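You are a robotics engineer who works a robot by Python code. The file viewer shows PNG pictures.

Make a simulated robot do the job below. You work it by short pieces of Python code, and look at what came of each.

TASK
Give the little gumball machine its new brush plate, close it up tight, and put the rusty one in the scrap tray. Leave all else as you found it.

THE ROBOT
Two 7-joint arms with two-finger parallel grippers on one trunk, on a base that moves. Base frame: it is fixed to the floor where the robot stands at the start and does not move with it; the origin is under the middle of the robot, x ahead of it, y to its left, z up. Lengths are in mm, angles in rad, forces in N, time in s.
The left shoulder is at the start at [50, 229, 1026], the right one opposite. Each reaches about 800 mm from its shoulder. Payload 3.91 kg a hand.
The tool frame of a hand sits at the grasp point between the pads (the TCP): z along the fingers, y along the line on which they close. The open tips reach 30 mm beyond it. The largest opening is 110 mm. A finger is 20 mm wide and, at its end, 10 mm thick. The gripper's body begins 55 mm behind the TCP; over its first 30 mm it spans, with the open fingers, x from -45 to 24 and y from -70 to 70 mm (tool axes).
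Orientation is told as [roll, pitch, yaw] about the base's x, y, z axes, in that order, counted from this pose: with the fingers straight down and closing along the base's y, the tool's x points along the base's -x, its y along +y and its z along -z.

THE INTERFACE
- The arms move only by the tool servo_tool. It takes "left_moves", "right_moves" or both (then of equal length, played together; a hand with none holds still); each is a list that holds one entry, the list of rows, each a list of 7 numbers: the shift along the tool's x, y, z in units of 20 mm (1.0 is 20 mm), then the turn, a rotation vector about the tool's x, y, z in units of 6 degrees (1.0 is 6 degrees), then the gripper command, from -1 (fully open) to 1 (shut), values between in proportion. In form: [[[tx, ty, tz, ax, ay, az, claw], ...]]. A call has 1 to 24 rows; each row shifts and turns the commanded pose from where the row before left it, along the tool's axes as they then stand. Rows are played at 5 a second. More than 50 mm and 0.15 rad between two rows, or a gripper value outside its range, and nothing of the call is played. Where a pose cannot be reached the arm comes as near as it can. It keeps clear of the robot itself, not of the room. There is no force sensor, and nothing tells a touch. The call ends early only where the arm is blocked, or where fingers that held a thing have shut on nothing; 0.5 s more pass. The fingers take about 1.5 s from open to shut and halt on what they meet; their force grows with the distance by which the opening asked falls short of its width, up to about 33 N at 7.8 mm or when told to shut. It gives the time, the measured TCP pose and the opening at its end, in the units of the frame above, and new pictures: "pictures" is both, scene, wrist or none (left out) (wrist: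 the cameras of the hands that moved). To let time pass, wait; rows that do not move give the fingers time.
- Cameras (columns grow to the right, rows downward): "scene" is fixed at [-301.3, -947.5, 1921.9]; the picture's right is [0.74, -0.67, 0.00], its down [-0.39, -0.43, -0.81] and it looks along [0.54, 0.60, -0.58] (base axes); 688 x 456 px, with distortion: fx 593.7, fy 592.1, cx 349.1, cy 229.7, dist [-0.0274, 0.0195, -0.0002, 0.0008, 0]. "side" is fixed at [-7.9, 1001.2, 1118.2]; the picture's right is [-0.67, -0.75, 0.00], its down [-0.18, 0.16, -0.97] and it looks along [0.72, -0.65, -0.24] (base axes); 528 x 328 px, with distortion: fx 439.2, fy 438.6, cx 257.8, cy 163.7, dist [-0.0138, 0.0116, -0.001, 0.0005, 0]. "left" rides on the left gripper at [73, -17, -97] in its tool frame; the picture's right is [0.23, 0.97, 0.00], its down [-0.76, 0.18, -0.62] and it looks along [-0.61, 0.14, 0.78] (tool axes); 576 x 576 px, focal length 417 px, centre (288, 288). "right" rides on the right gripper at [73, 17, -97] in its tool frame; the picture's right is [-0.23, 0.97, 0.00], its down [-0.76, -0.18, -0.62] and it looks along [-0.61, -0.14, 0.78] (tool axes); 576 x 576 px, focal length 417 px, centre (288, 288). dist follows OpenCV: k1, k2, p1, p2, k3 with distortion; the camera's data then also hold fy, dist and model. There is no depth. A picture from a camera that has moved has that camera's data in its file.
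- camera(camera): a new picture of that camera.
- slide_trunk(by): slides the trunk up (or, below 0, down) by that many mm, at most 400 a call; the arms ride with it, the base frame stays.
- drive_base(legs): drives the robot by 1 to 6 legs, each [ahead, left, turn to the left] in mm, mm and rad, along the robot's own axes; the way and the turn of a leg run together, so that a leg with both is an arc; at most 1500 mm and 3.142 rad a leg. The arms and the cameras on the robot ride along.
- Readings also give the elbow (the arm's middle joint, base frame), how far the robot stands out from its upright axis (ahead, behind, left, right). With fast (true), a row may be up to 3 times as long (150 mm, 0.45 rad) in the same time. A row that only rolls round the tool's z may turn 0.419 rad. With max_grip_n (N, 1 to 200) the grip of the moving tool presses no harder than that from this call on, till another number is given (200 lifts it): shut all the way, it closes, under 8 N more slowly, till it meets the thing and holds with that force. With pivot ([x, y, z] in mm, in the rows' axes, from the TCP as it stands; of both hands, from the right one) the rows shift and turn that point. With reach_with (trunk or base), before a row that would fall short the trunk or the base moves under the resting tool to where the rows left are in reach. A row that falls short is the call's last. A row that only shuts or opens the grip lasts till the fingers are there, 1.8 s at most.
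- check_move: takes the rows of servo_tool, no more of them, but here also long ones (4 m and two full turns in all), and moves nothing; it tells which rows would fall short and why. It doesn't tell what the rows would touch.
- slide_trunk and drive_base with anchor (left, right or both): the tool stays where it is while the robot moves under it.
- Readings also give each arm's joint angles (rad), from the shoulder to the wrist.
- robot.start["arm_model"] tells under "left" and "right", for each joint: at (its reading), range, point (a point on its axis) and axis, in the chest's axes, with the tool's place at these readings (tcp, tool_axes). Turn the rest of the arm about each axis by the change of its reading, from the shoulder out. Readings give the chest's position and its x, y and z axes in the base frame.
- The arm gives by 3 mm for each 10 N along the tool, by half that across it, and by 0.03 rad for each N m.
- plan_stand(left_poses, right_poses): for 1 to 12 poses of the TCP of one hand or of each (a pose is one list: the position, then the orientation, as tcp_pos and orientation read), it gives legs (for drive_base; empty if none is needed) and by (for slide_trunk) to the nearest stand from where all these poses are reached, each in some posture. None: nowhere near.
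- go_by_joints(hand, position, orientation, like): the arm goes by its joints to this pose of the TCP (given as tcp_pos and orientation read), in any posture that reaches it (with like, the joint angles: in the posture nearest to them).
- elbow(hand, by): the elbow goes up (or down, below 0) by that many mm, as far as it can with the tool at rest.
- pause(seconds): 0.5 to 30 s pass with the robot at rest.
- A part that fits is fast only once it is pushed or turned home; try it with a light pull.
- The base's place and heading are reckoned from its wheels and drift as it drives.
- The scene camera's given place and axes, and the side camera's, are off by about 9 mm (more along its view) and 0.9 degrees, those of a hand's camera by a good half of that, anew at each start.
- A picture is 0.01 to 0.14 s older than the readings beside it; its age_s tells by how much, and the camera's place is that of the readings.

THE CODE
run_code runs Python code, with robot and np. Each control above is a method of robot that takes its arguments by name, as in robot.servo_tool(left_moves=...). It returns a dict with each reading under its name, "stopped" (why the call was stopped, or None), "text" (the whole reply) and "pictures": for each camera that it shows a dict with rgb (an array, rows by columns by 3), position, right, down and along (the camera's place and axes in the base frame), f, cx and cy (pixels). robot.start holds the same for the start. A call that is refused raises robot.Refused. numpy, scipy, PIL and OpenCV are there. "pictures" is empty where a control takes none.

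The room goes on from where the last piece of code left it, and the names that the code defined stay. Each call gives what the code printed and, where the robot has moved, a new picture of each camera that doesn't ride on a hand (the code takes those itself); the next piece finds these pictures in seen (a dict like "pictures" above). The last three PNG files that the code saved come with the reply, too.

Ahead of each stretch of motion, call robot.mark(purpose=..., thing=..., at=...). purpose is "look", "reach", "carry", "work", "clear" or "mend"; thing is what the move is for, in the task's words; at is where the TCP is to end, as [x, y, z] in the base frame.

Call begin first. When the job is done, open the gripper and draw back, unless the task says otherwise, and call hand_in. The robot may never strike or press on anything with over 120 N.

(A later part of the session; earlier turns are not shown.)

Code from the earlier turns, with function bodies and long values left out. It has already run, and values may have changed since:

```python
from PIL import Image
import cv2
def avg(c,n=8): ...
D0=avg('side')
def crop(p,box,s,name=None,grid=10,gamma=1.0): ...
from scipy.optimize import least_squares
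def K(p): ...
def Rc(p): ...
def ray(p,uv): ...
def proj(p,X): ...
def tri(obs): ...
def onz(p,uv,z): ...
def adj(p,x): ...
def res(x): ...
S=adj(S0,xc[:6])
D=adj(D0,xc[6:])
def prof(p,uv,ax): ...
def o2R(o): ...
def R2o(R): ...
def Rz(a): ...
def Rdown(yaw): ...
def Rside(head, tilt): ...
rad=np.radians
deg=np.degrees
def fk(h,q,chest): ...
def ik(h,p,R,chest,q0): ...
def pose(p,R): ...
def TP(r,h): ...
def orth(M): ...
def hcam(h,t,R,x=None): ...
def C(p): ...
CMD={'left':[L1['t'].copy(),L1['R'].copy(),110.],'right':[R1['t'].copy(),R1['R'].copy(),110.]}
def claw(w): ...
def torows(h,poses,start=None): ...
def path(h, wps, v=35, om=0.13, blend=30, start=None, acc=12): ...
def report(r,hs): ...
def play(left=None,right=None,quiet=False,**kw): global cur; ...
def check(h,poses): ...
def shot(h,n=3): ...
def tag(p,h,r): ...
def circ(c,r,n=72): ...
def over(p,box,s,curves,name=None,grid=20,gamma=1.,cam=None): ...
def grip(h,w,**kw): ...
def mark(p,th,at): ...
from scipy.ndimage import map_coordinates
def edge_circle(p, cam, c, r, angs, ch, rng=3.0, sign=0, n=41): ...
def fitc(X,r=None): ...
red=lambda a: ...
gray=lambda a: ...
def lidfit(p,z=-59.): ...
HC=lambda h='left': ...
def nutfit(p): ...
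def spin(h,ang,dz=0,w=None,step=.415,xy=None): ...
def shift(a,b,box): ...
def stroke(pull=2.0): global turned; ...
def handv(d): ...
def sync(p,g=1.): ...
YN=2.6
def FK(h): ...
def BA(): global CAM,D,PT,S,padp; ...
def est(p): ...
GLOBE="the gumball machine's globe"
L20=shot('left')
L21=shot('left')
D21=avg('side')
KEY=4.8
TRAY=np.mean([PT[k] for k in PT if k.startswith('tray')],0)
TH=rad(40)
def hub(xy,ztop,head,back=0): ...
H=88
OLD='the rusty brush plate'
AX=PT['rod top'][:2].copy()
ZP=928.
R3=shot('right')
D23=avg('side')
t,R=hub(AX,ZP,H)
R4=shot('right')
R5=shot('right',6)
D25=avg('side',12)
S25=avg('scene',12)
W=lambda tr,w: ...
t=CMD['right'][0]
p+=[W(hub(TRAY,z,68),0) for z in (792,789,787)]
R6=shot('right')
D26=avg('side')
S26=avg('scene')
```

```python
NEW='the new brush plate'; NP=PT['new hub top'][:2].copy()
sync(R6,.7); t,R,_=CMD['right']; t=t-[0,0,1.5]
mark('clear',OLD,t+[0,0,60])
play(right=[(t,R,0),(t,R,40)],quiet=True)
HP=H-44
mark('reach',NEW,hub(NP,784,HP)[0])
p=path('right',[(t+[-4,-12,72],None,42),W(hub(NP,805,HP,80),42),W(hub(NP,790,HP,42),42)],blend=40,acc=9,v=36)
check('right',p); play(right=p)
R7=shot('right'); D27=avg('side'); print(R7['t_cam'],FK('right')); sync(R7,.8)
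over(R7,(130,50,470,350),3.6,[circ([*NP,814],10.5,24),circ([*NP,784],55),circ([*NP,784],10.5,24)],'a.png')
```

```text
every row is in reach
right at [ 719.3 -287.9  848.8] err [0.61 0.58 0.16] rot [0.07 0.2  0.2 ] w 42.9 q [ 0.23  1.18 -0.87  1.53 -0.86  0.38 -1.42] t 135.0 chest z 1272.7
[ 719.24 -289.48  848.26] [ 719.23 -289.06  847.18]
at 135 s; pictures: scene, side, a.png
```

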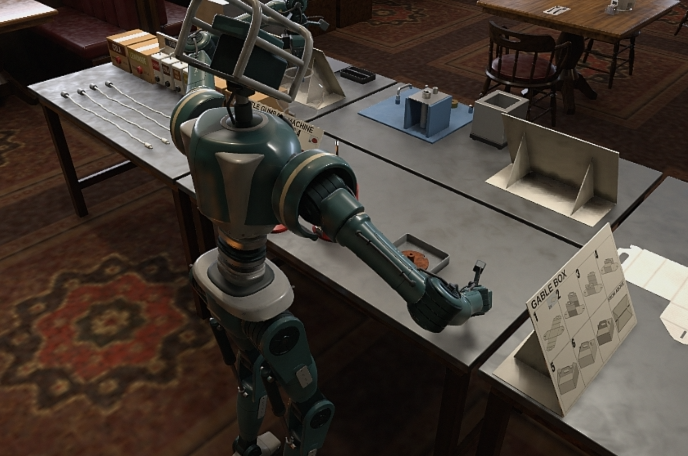

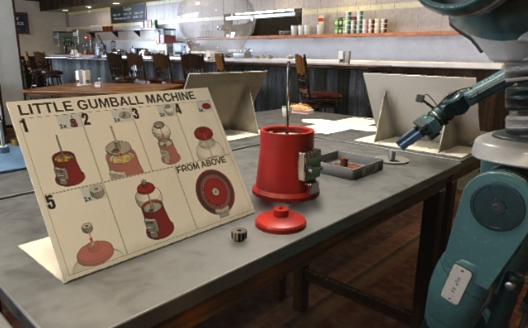

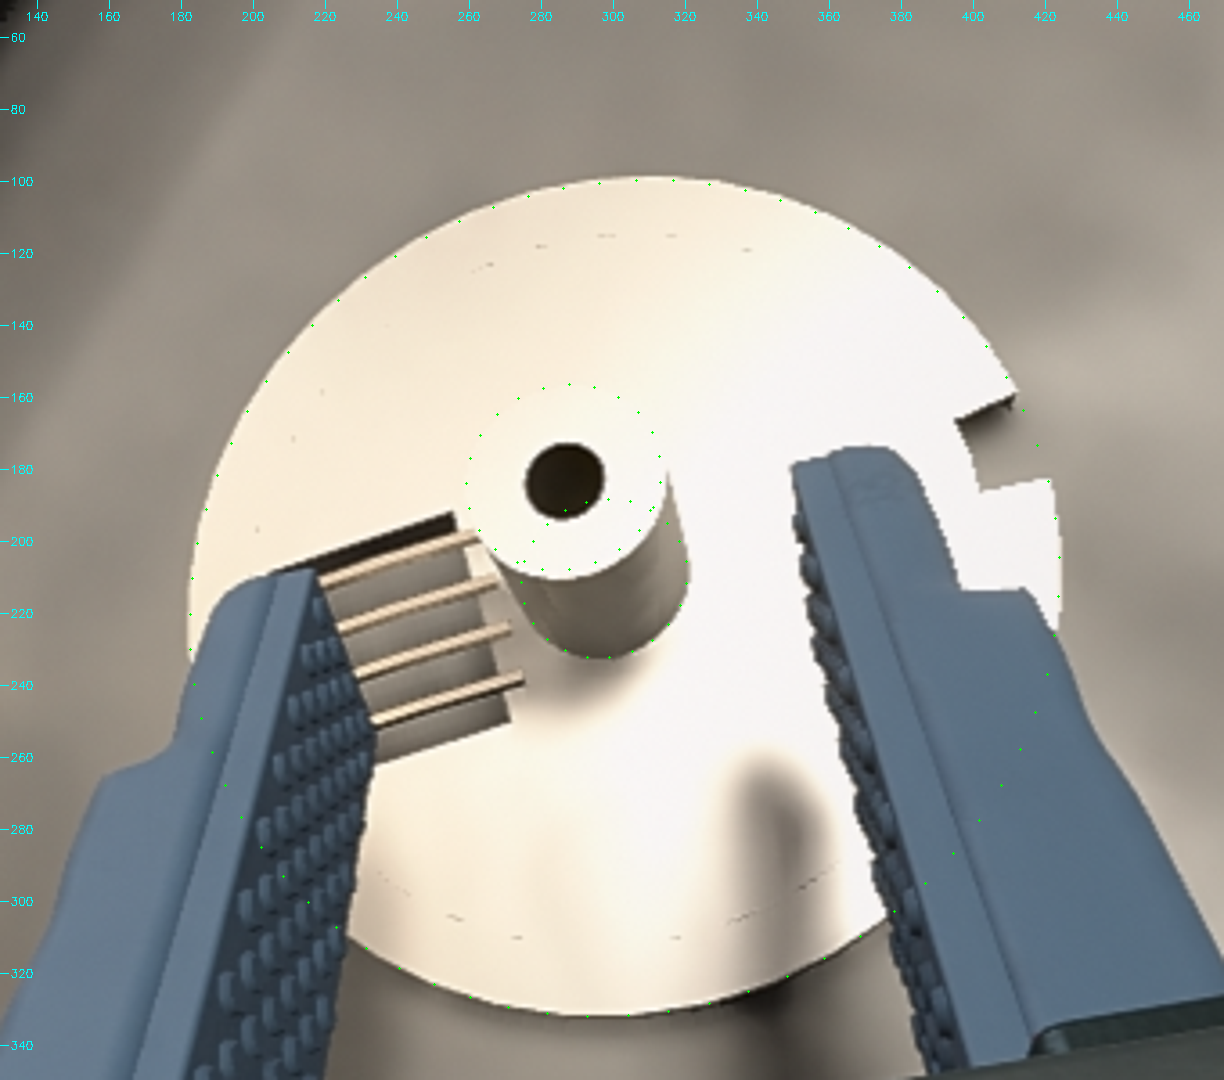

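```python
c=C(R7)
f=fitc(edge_circle(R7,c,[*NP,784.5],55,rad(np.r_[np.arange(-25,130,4),np.arange(195,255,4)]),gray,rng=2,sign=-1)); print(f,onz(c,(286.8,183.3),814.5))
def ang(c,uv,z,ctr): X=onz(c,uv,z)[:2]-ctr; return deg(np.arctan2(X[1],X[0]))
na=[ang(c,uv,784.5,f[:2]) for uv in [(412.2,158.6),(421.8,182.3),(394.7,166.2),(401.8,186.2)]]; print(na,np.mean(na))
R3['t']=est(R3); c3=C(R3)
f3=fitc(edge_circle(R3,c3,[*AX,928],55,rad(np.r_[np.arange(15,90,4),np.arange(135,190,4)]),gray,rng=2,sign=-1)); print(f3)
print('old notch',[ang(c3,uv,928,f3[:2]) for uv in [(413.5,202),(423,227.5)]],'key',[ang(CAM['R2'],uv,930,AX) for uv in [(396.2,153.8),(410.3,149.2),(415.9,163.3),(401.8,168.6)]])
NA=np.mean(na); HP=H-(KEY-NA); NP=f[:2].copy(); print(HP)
t,R=hub(NP,784.5,HP)
play(right=path('right',[(hub(NP,789,HP,10)[0],R,38),(t,R,36)],v=18,acc=6,blend=6))
R8=shot('right'); print(R8['t_cam'],FK('right')); sync(R8,.8)
print('hole',onz(C(R8),(0,0),814.5) is None)
Image.fromarray(np.hstack([crop(p,(140,100,480,380),2.3,grid=20) for p in (R5,R8)])).save('a.png')
def dark_centre(p,uv,r=22):
    u,v=int(uv[0]),int(uv[1]); g=p['rgb'][v-r:v+r+1,u-r:u+r+1].astype(float)[...,0]; yy,xx=np.mgrid[-r:r+1,-r:r+1]; m=np.hypot(xx,yy)<=r
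    hi=np.median(g[m&(np.hypot(xx,yy)>r-2)]); w=np.clip((hi*.85-g)/(hi*.3),0,1)*m
    return np.array([u+(w*xx).sum()/w.sum(),v+(w*yy).sum()/w.sum(),np.sqrt(w.sum()/np.pi)])
print(dark_centre(R5,(284,232)),dark_centre(R8,(284,232)))
```

```text
[ 750.27 -258.07   55.06    0.06] [ 749.69 -259.03  814.5 ]
[np.float64(-33.33698774741788), np.float64(-45.687245763739135), np.float64(-33.28727450976347), np.float64(-45.45661826898734)] -39.44203157247696
[736.71 246.93  55.08   0.06]
old notch [np.float64(11.141779810273986), np.float64(-1.0267260861279064)] key [np.float64(9.206570367987842), np.float64(8.613120053873029), np.float64(0.8985287029675411), np.float64(0.02937759234218432)]
43.757968427523046
right at [ 742.3 -266.3  814.5] err [ 0.33 -0.29 -1.64] rot [0.09 0.22 0.08] w 37.1 q [ 0.31  1.04 -0.94  1.4  -0.94  0.37 -1.4 ] t 136.2 chest z 1272.7
[ 741.68 -266.91  816.66] [ 742.32 -268.02  815.65]
hole False
[284.33 232.21  14.64] [286.17 235.43  14.68]
at 136 s; pictures: scene, side, a.png
```

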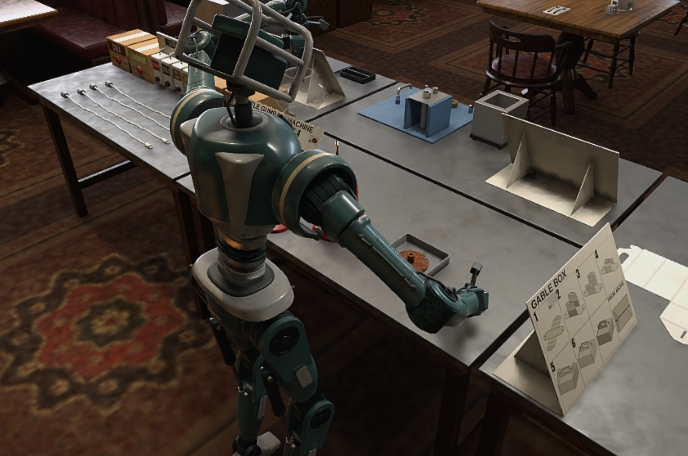

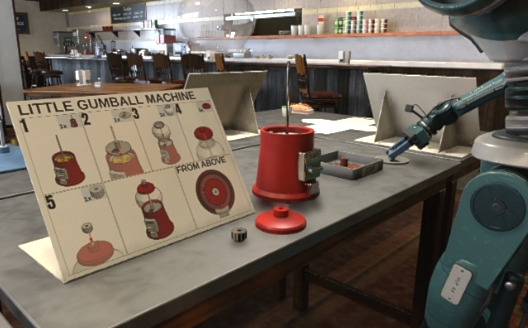

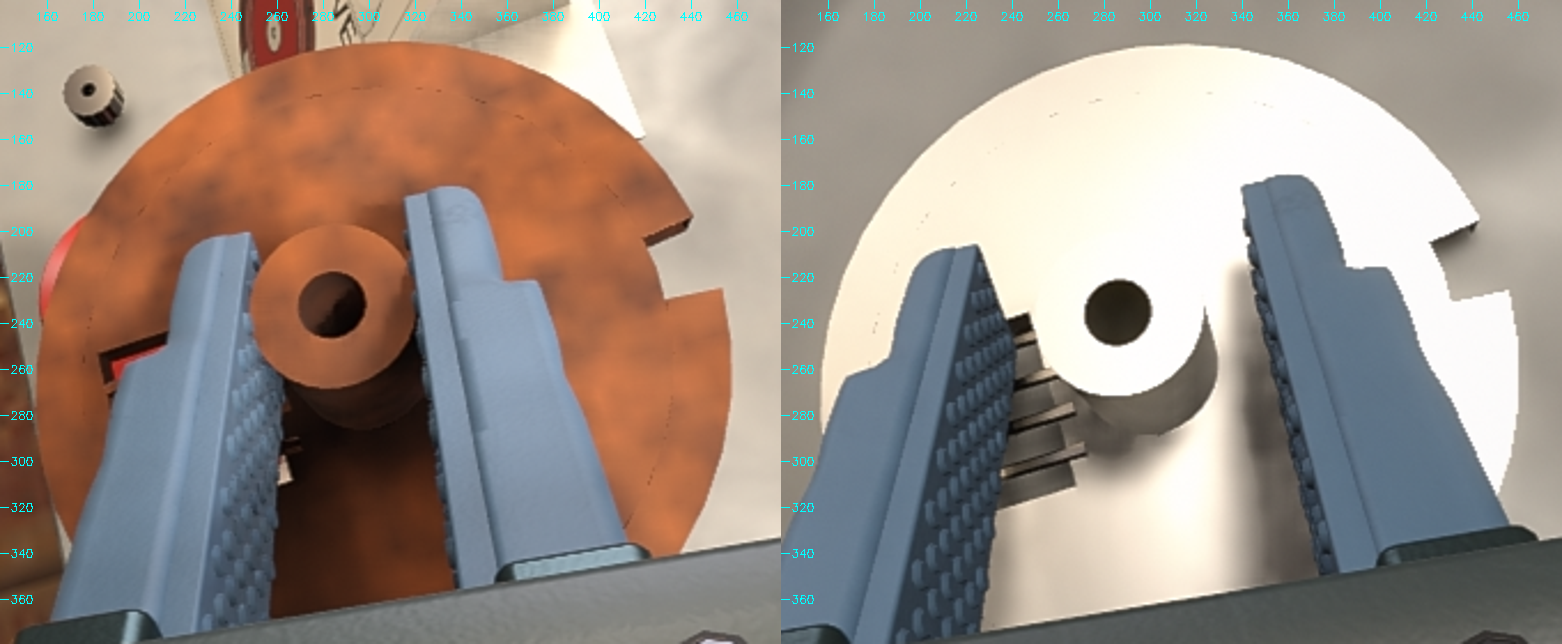

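```python
c=C(R8); dd=onz(c,(286.17,235.43),814.5)-onz(c,(284.33,232.21),814.5); print(dd)
t,R,_=CMD['right']; t=t+dd*.8
play(right=[(t,R,31),(t,R,0)]); R9=shot('right'); print(dark_centre(R9,(284,232))); sync(R9,.4)
REF=est(R5)+[.2,.7,0]; RREF=R5['R'].copy()
mark('carry',NEW,hub(AX,ZP,H)[0])
p=path('right',[(t+[0,0,110],None,0),W(hub([745,40],1135,H-6),0),(REF+[0,0,38],RREF,0),(REF+[0,0,16],RREF,0)],blend=60,acc=6,v=38)
check('right',p); play(right=p)
R10=shot('right',6); D28=avg('side',12); S28=avg('scene',12); print(R10['t_cam'],FK('right'),dark_centre(R10,(284,232)))
Image.fromarray(np.hstack([crop(p,(0,0,576,400),1.35,grid=20) for p in (R5,R10)])).save('a.png')
Image.fromarray(np.hstack([crop(D28,(250,10,340,100),8),crop(S28,(300,80,390,170),8)])).save('b.png')
```

```text
[-0.51 -1.01  0.  ]
right at [ 741.2 -267.4  814.8] err [-0.37 -0.1  -0.89] rot [-0.1   0.13 -0.22] w 21.1 q [ 0.31  1.03 -0.93  1.4  -0.94  0.37 -1.4 ] t 137.2 chest z 1272.7
[283.32 231.52  14.85]
every row is in reach
right at [ 736.2  235.  1143.8] err [-0.03  1.68 -1.16] rot [ 0.09 -0.08 -0.23] w 21.2 q [ 1.33  0.13 -1.29  1.51 -1.62  0.95 -0.27] t 142.9 chest z 1272.5
[ 736.72  233.24 1144.8 ] [ 736.95  232.71 1143.94] [283.28 231.29  14.79]
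at 143 s; pictures: scene, side, a.png, b.png
```

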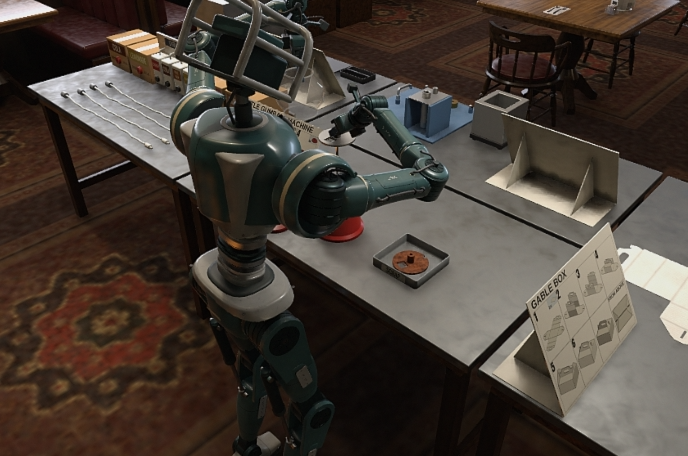

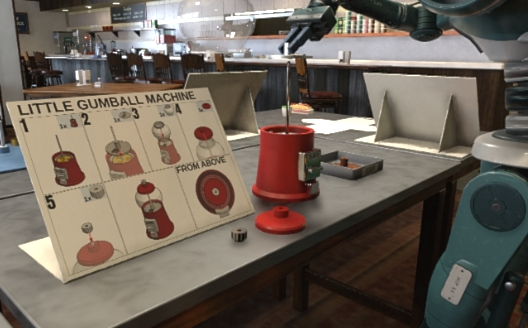

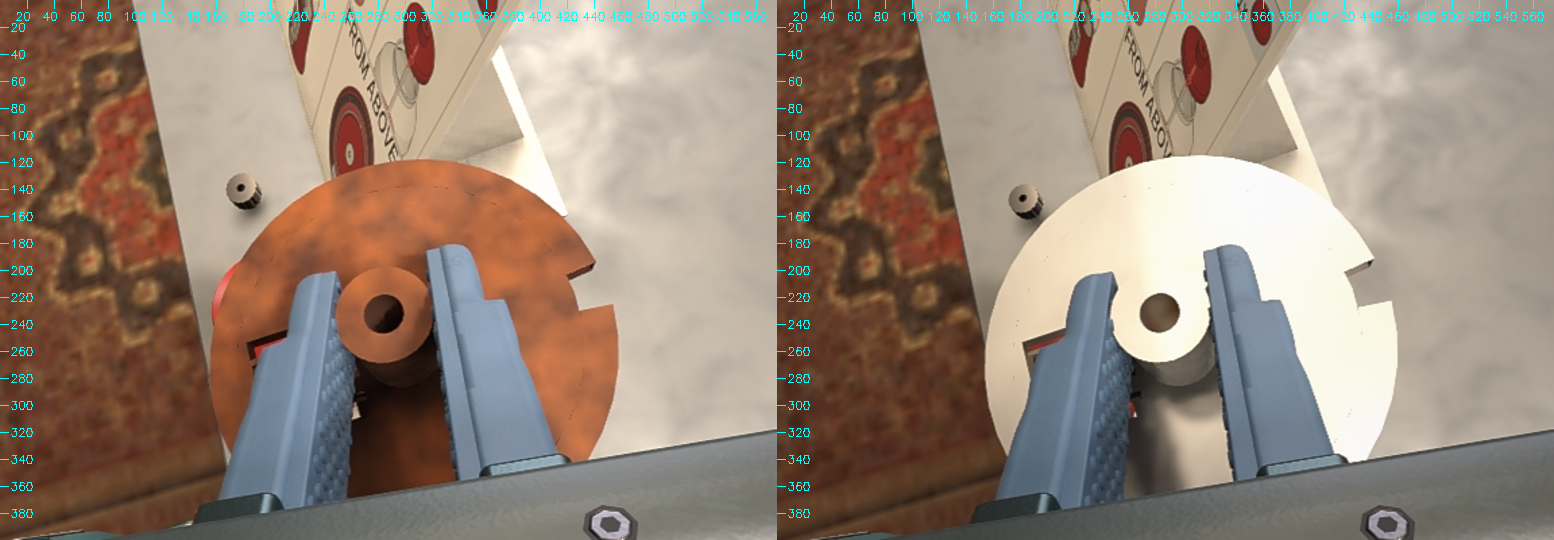

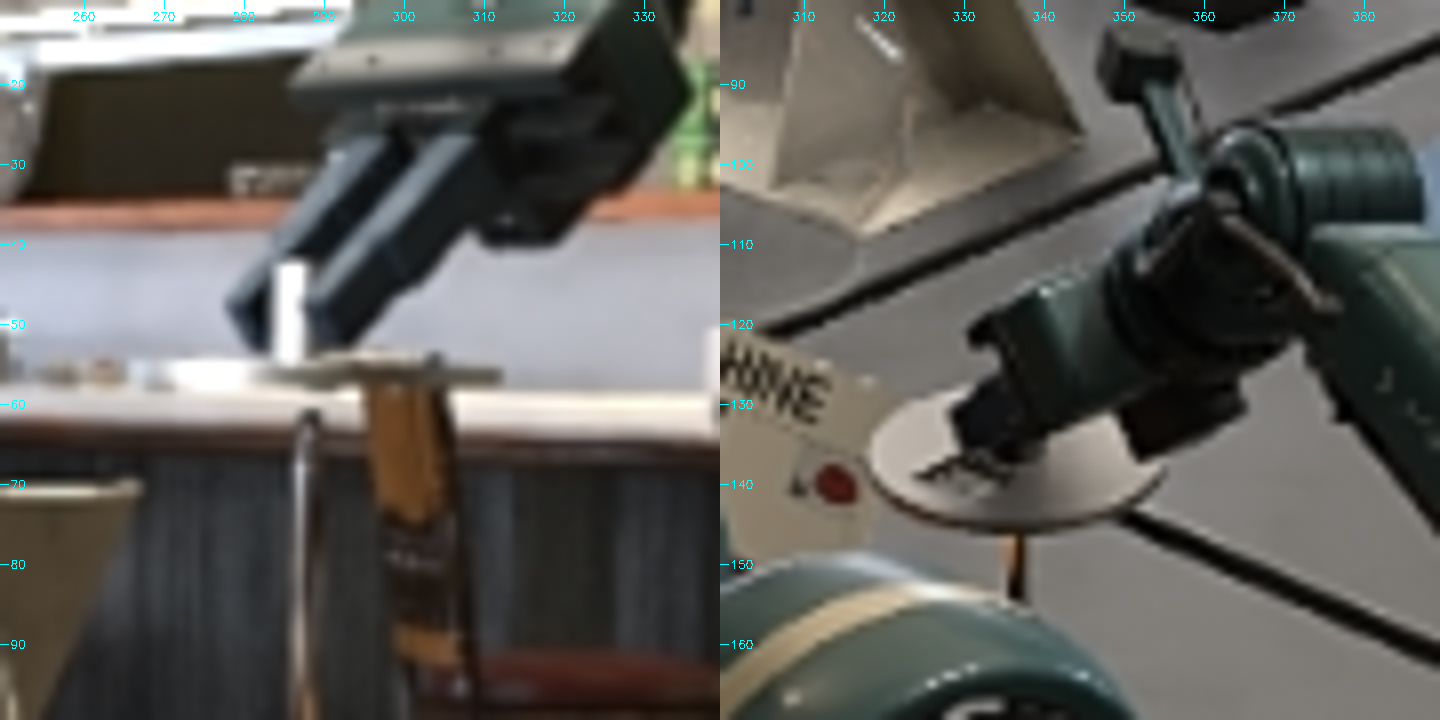

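```python
def track(a,b,poly,init):
    m=np.zeros(a['rgb'].shape[:2],np.uint8); cv2.fillPoly(m,[np.array(poly,np.int32)],1); vv,uu=np.nonzero(m)
    A=cv2.GaussianBlur(gray(a['rgb'].astype(np.float32)),(0,0),.6); B=cv2.GaussianBlur(gray(b['rgb'].astype(np.float32)),(0,0),.6)
    from scipy.ndimage import spline_filter
    Bf=spline_filter(B.astype(float)); ref=A[vv,uu]
    s=least_squares(lambda x:x[2]*map_coordinates(Bf,[vv+x[1],uu+x[0]],order=3,prefilter=False)+x[3]-ref,[init[0]+.01,init[1]+.01,1,0.1],loss='soft_l1',f_scale=2)
    return s.x[:2],np.median(np.abs(s.fun))
def disp(obs):
    s=least_squares(lambda d:np.concatenate([proj(c,X+d)[0]-proj(c,X)[0]-sh for c,X,sh in obs]),np.zeros(3)+.1); return s.x,s.fun
Xh=REF-RREF[:,2]*60
sd=track(D25,D28,[(289,26),(294,19),(323,17),(320,28),(308,36),(292,56),(289,55),(299,40),(296,35)],(0,-7)); ss=track(S25,S28,[(336,125),(346,120),(353,113),(362,108),(370,118),(368,126),(345,134),(338,136)],(0,-5)); print(sd,ss)
dh,rr=disp([(D,Xh,sd[0]),(S,REF-RREF[:,2]*100,ss[0])]); print('hand moved',dh,rr)
cam=hcam('right',np.zeros(3),Rside(rad(H),TH)); c0=-hub([0,0],0,H)[0]; print(c0)
def platefit(p,ch,sign):
    z=c0[2]
    for i in range(3):
        f=fitc(edge_circle(p,cam,[c0[0],c0[1],z],55,rad(np.r_[np.arange(-30,-5,3),np.arange(15,200,3)]),ch,rng=2,sign=sign))
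        z=cam['position'][2]-(cam['position'][2]-z)*55/f[2]
    return np.r_[f[:2],z],f[3]
po,e=platefit(R5,lambda a:a[...,2],1); pn,e2=platefit(R10,gray,-1); print(po,e,pn,e2)
ho=onz(cam,dark_centre(R5,(284,232))[:2],po[2]+30); hn=onz(cam,dark_centre(R10,(284,232))[:2],pn[2]+30); print(ho,hn)
print('offset',dh+pn-po)
```

```text
(array([-0.26, -7.27]), np.float64(3.340158039047033)) (array([-0.09, -5.77]), np.float64(1.387432651932544))
hand moved [ 0.56  1.22 16.73] [-0.03 -0.06  0.    0.08]
[  0.4   11.48 -31.64]
[  0.22  12.84 -32.05] 0.06485373590627574 [  0.45  12.94 -30.43] 0.0642778631662253
[ 0.55 12.25 -2.05] [ 0.48 12.01 -0.43]
offset [ 0.79  1.31 18.36]
at 143 s; pictures: none, as the robot has not moved
```

```python
t,R,_=CMD['right']; o=np.array([-.6,-1.0,0])
play(right=[(t+o*k+[0,0,-z],R,0) for k,z in [(.7,2),(1,4.5),(1,7),(1,9.5),(1,12),(1,14),(1,16)]])
R11=shot('right',6); D29=avg('side',12); S29=avg('scene',12); print(R11['t_cam'],FK('right'),dark_centre(R11,(284,232)),platefit(R11,gray,-1))
sd=track(D25,D29,[(289,26),(294,19),(323,17),(320,28),(308,36),(292,56),(289,55),(299,40),(296,35)],(0,0)); ss=track(S25,S29,[(336,125),(346,120),(353,113),(362,108),(370,118),(368,126),(345,134),(338,136)],(0,0))
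print(disp([(D,Xh,sd[0]),(S,REF-RREF[:,2]*100,ss[0])]))
Image.fromarray(np.hstack([crop(p,(130,80,480,400),2.2,grid=20) for p in (R10,R11)])).save('a.png')
Image.fromarray(np.hstack([crop(D29,(250,10,340,100),8),crop(S29,(300,80,390,170),8)])).save('b.png')
```

```text
right at [ 735.8  232.6 1128.5] err [ 0.17  0.28 -0.46] rot [ 0.03 -0.11 -0.16] w 21.2 q [ 1.3   0.14 -1.3   1.51 -1.64  0.93 -0.28] t 144.5 chest z 1272.5
[ 734.65  232.08 1128.39] [ 735.98  231.89 1128.18] [283.31 231.33  14.86] (array([  0.42,  12.89, -30.42]), np.float64(0.05420293314001157))
(array([-0.02, -0.22,  0.02]), array([ 0.01,  0.02,  0.  , -0.02]))
at 145 s; pictures: scene, side, a.png, b.png
```

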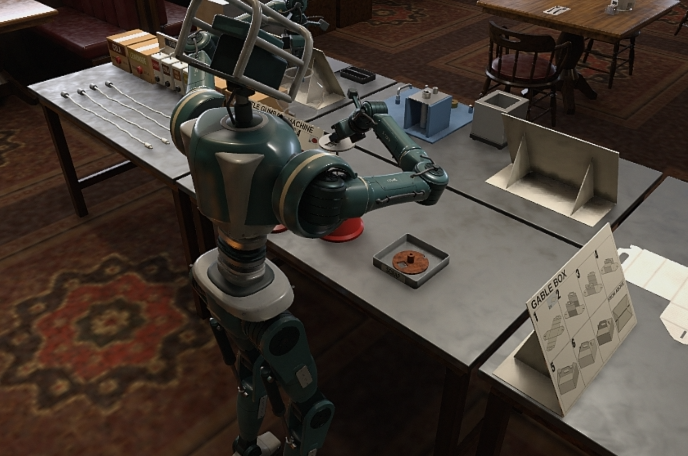

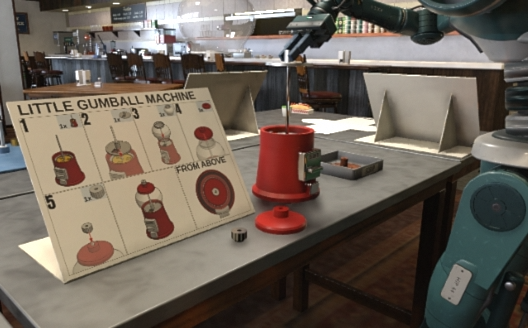

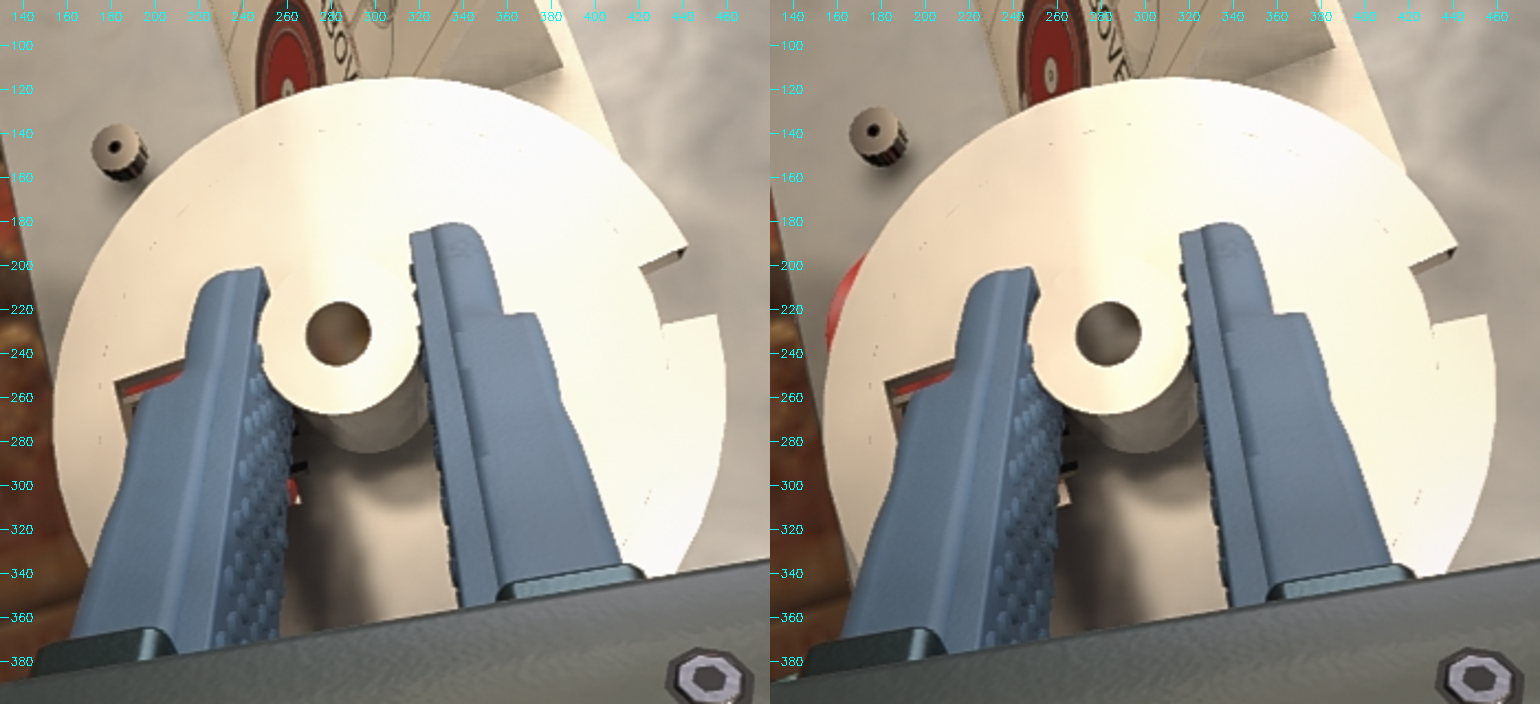

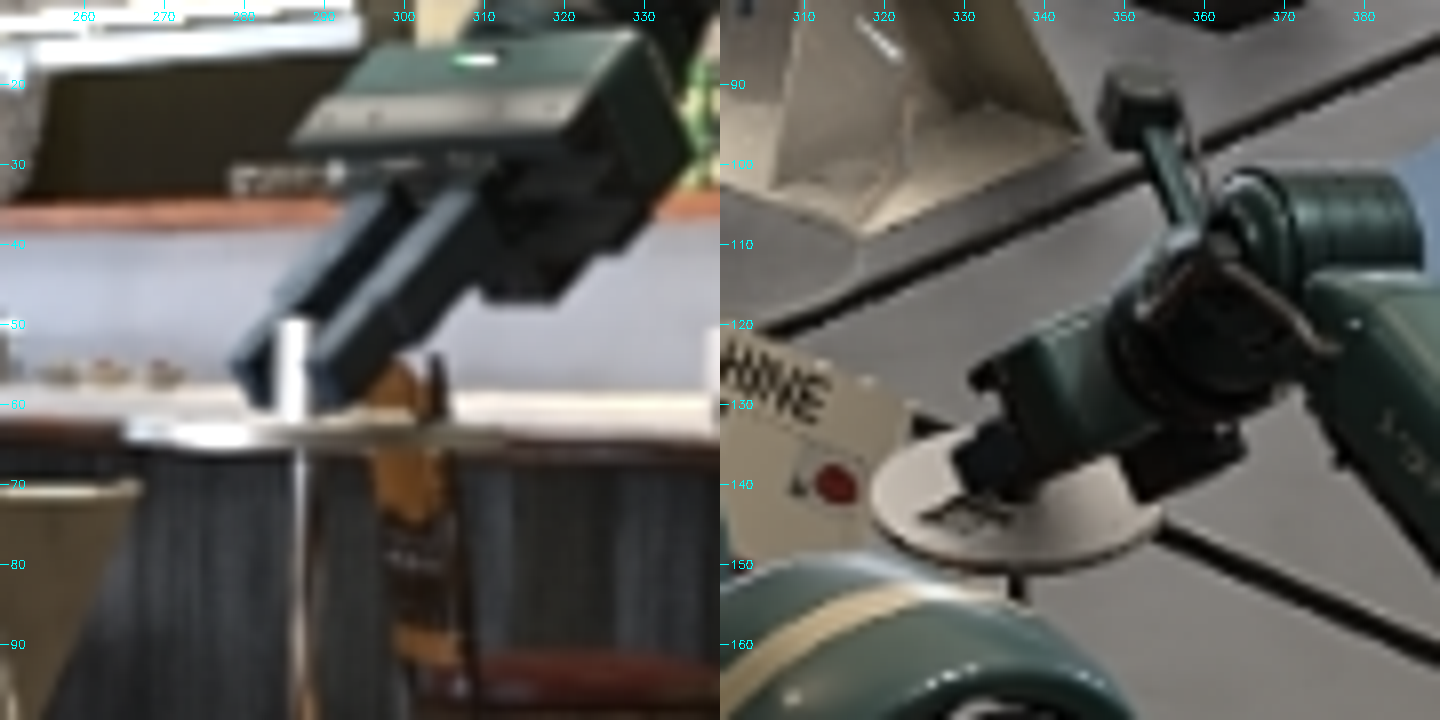

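```python
t,R,_=CMD['right']; t=t.copy(); t[2]=1128.6; CMD['right'][0]=t
play(right=path('right',[([t[0]+.1,t[1]+.5,969],R,0)],v=13,acc=3))
R12=shot('right',4); D30=avg('side'); print(R12['t_cam'],FK('right'),platefit(R12,lambda a:a[...,2],-1))
print('machine shift px',shift(D0,D30,(248,140,275,200)),shift(D0,D30,(294,146,325,198)))
Image.fromarray(np.hstack([crop(p,(130,60,500,400),2.1,grid=20) for p in (R4,R12)])).save('a.png')
Image.fromarray(np.hstack([crop(p,(400,175,475,250),9) for p in (R4,R12)])).save('b.png')
```

```text
right at [736.1 234.3 967.5] err [ 0.37  1.48 -1.5 ] rot [ 0.09 -0.    0.14] w 21.2 q [ 1.04  0.11 -1.42  1.32 -1.69  0.72 -0.56] t 148.0 chest z 1272.5
[735.61 232.29 969.75] [737.96 231.72 968.84] (array([  0.46,  12.87, -30.32]), np.float64(0.06556236125296522))
machine shift px (array([-0.02, -0.  ], dtype=float32), 0.9968) (array([ 0.08, -0.05], dtype=float32), 0.9802)
at 148 s; pictures: scene, side, a.png, b.png
```

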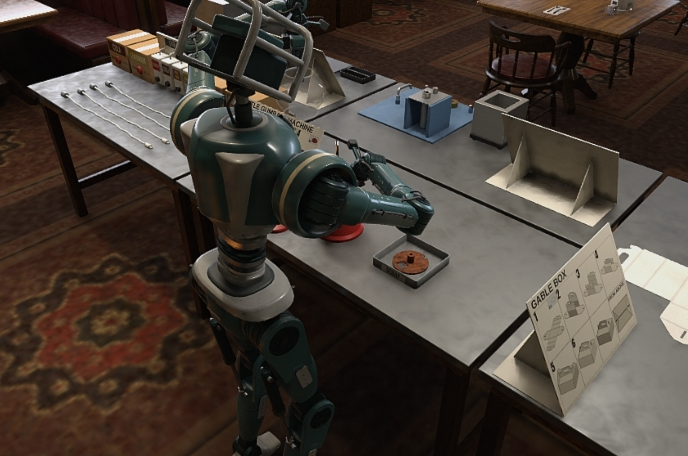

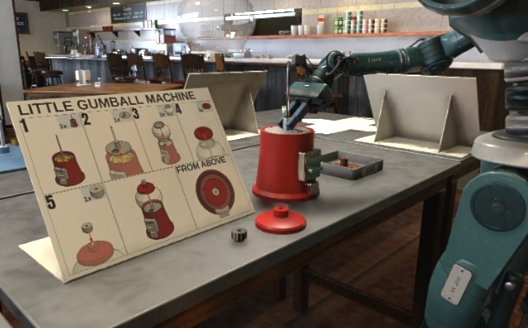

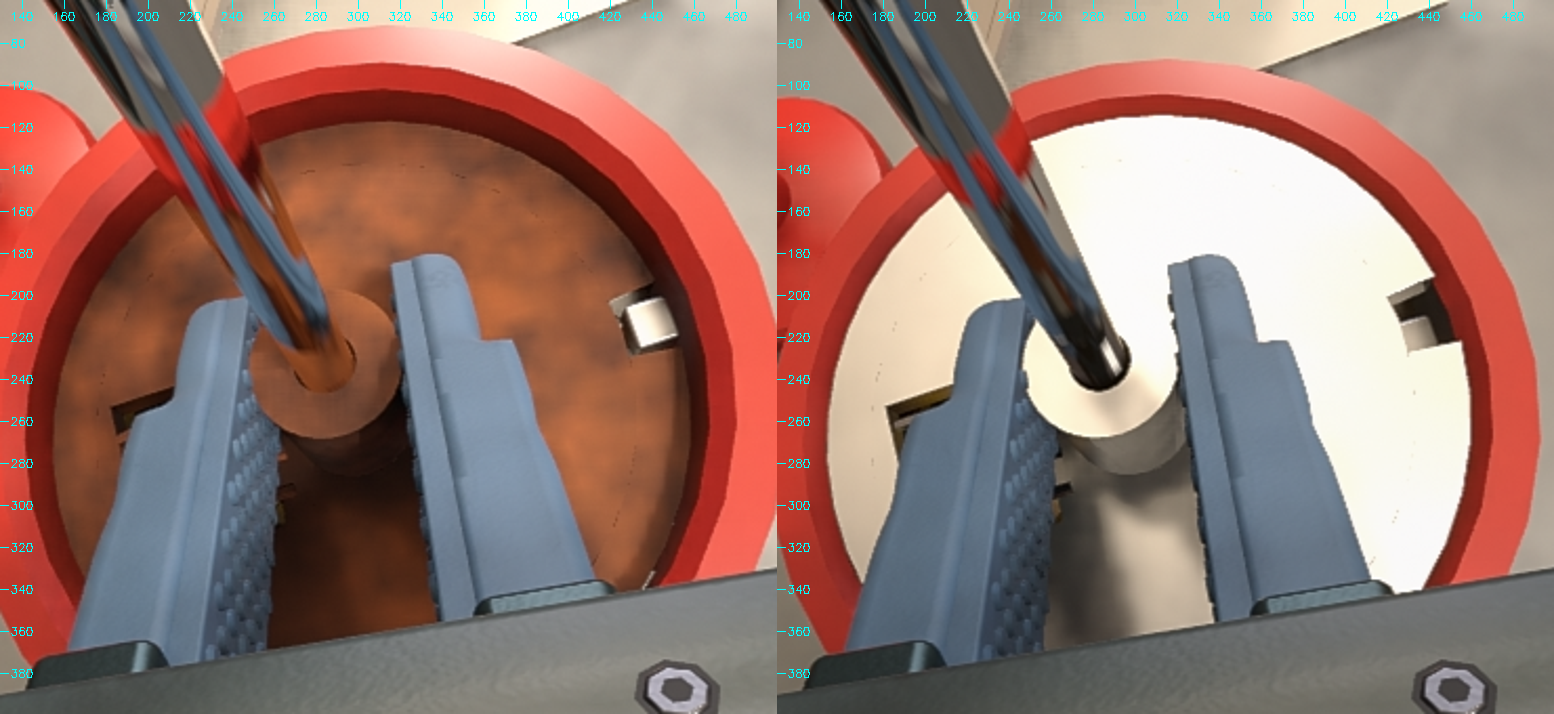

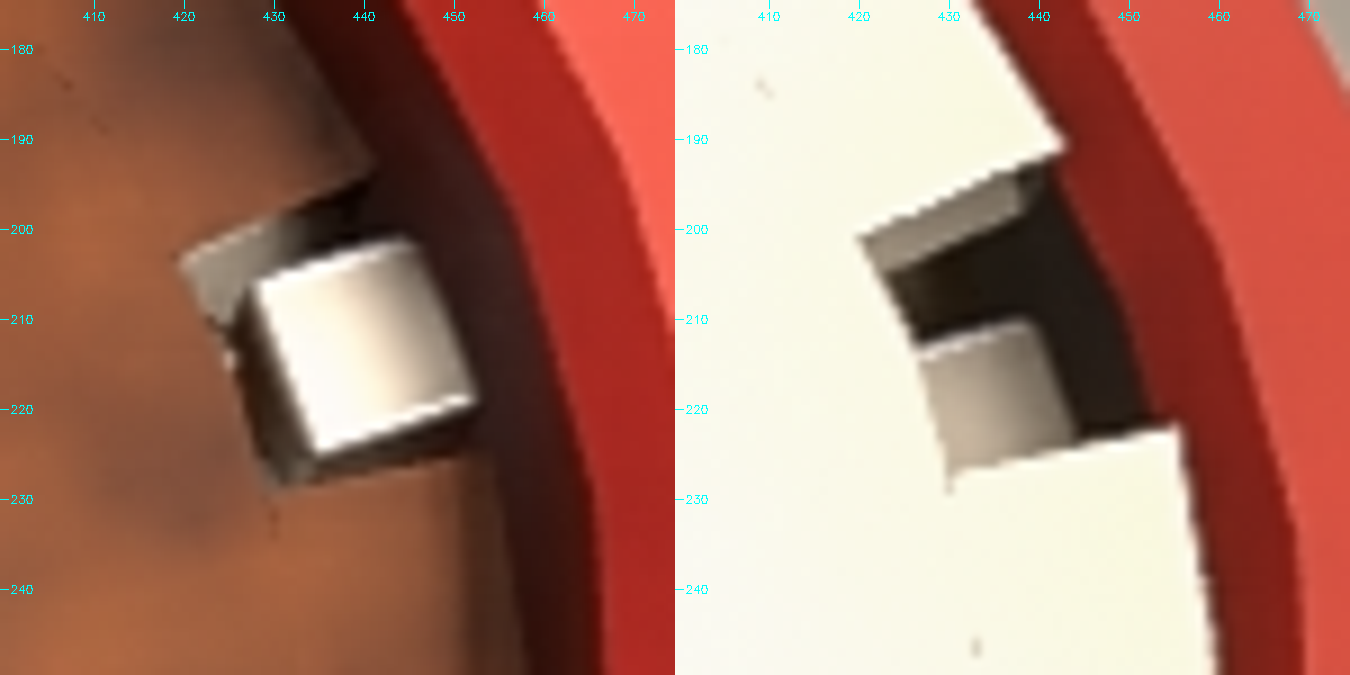

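```python
t,R,_=CMD['right']
mark('work',NEW,t-[0,0,11.3])
play(right=[(t+[0,0,-z],R,0) for z in (2.5,5.5,8,10.5,12.5,14)])
R13=shot('right',4); D31=avg('side'); print(R13['t_cam'],FK('right'),platefit(R13,lambda a:a[...,2],-1))
def rimfit(p):
    z=c0[2]+13; return fitc(edge_circle(p,cam,[c0[0],c0[1]+1,z],65.5,rad(np.r_[np.arange(-20,100,3)]),red,rng=3,sign=-1))
print(rimfit(R4),rimfit(R13),cam['position'][2]-c0[2]-13)
Image.fromarray(np.hstack([crop(p,(130,60,500,400),2.1,grid=20) for p in (R4,R13)])).save('a.png')
Image.fromarray(np.hstack([crop(p,(400,175,475,250),9) for p in (R4,R13)])).save('b.png')
```

```text
right at [735.7 232.9 959.3] err [-0.03  0.08  4.3 ] rot [-0.19  0.22  0.06] w 21.2 q [ 1.02  0.1  -1.42  1.3  -1.68  0.71 -0.59] t 149.5 chest z 1272.6
[736.43 232.54 957.7 ] [737.46 231.88 957.77] (array([  0.39,  12.8 , -30.41]), np.float64(0.06657497339361385))
[ 0.56 12.26 64.8   0.07] [ 0.5  13.35 65.51  0.1 ] 131.34697236703232
at 150 s; pictures: scene, side, a.png, b.png
```

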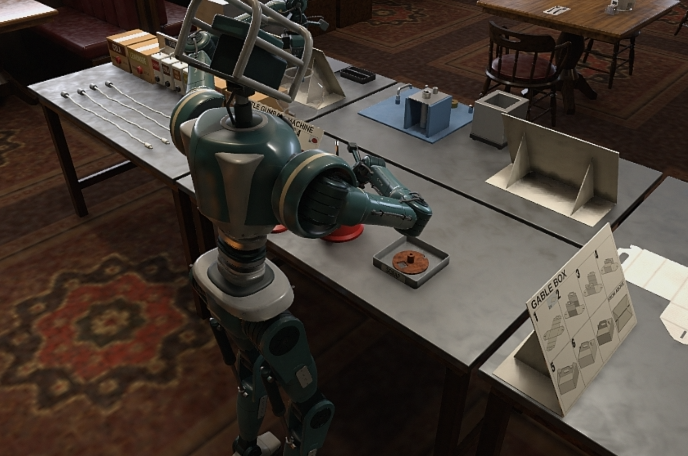

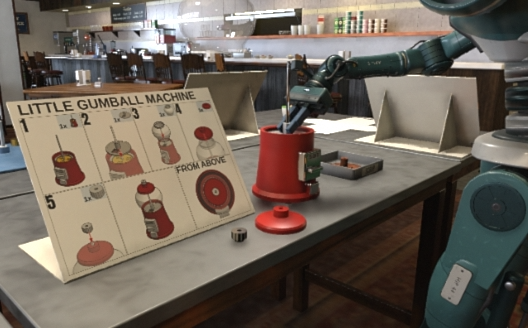

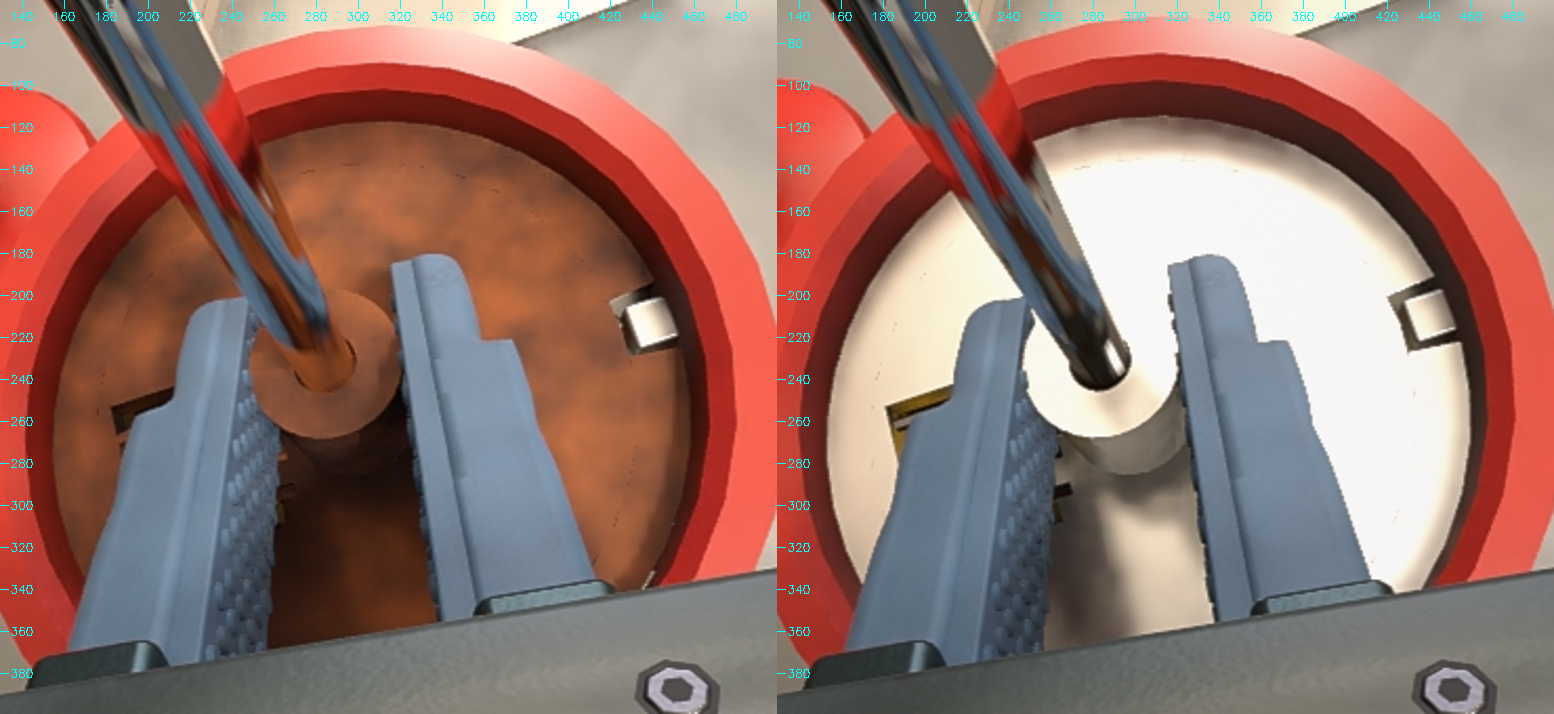

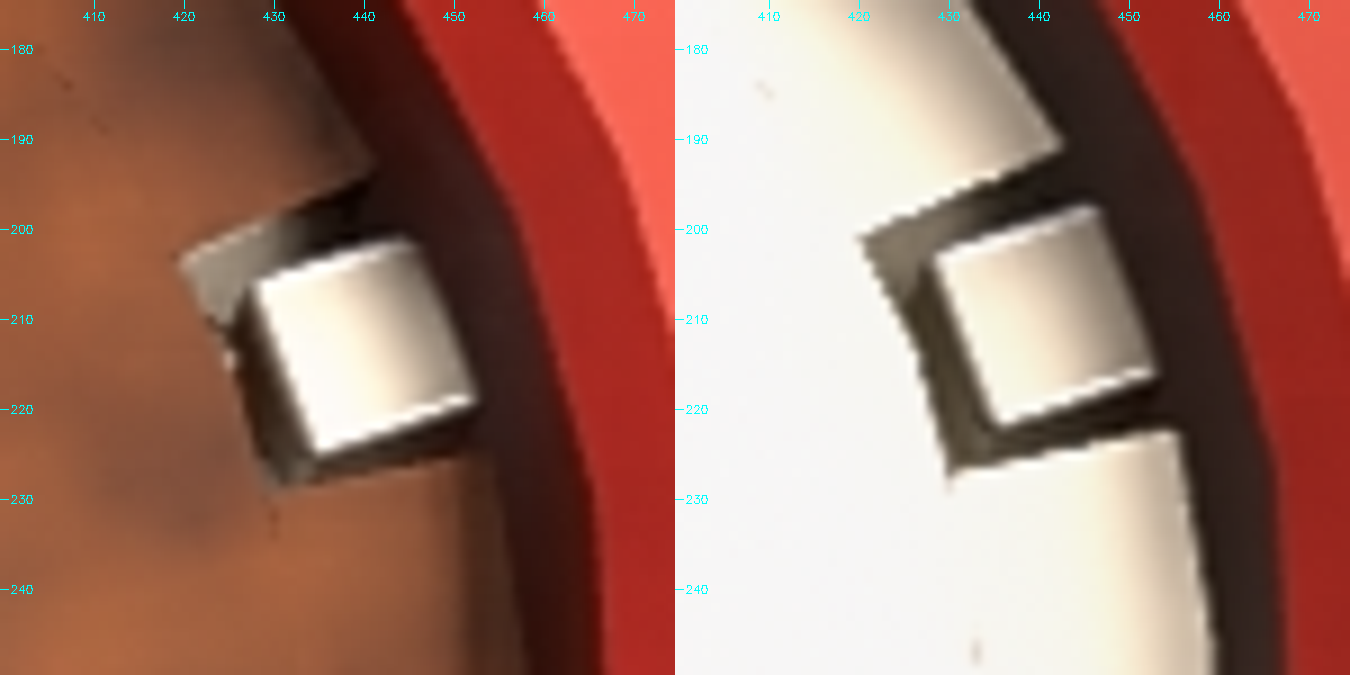

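```python
t,R,_=CMD['right']; t=t+[0,0,2.5]
tb=hub(AX,ZP+10,H,235)[0]
mark('clear',NEW,tb)
p=[(t,R,0),(t,R,40)]+path('right',[(t+[0,0,6]-R[:,2]*12,R,42),(tb,R,70)],start=[t,R,40],blend=8,acc=8,v=36)
check('right',p); play(right=p)
R14=shot('right'); sync(R14,.8)
L23=shot('left'); print(L23['t_cam'],L23['t_read']); sync(L23,.6)
mark('carry',GLOBE,[*AX,1084.5])
p=path('left',[([*AX,1275],Rdown(YN),0),([*AX,1110],None,0)],blend=25,v=27,acc=6); check('left',p); play(left=p)
L24=shot('left'); D32=avg('side',10); print(L24['t_cam'],FK('left'))
Image.fromarray(np.hstack([crop(p,(130,0,450,350),1.65,grid=20) for p in (L20,L21,L24)])).save('a.png')
Image.fromarray(np.hstack([crop(p,(245,35,330,150),8) for p in (D21,D32)])).save('b.png')
crop(R14,(180,0,460,200),4,'c.png',grid=20)
```

```text
every row is in reach
right at [ 729.7   56.8 1119.9] err [-0.55  2.44 -0.8 ] rot [-0.2  -0.25 -0.05] w 70.2 q [ 1.2   0.67 -1.2   1.86 -1.43  0.98 -0.51] t 153.1 chest z 1272.5
[ 753.58  439.13 1276.27] [ 753.1  440.1 1274.4]
every row is in reach
left at [ 736.3  247.5 1109.3] err [-0.63  1.75 -0.7 ] rot [-0.05  0.03 -0.11] w 90.9 q [ 1.78  0.78 -1.75  1.82 -1.44  1.5   0.48] t 157.0 chest z 1273.4
[ 737.39  247.27 1109.63] [ 737.38  245.62 1107.92]
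at 157 s; pictures: scene, side, a.png, b.png, c.png
```

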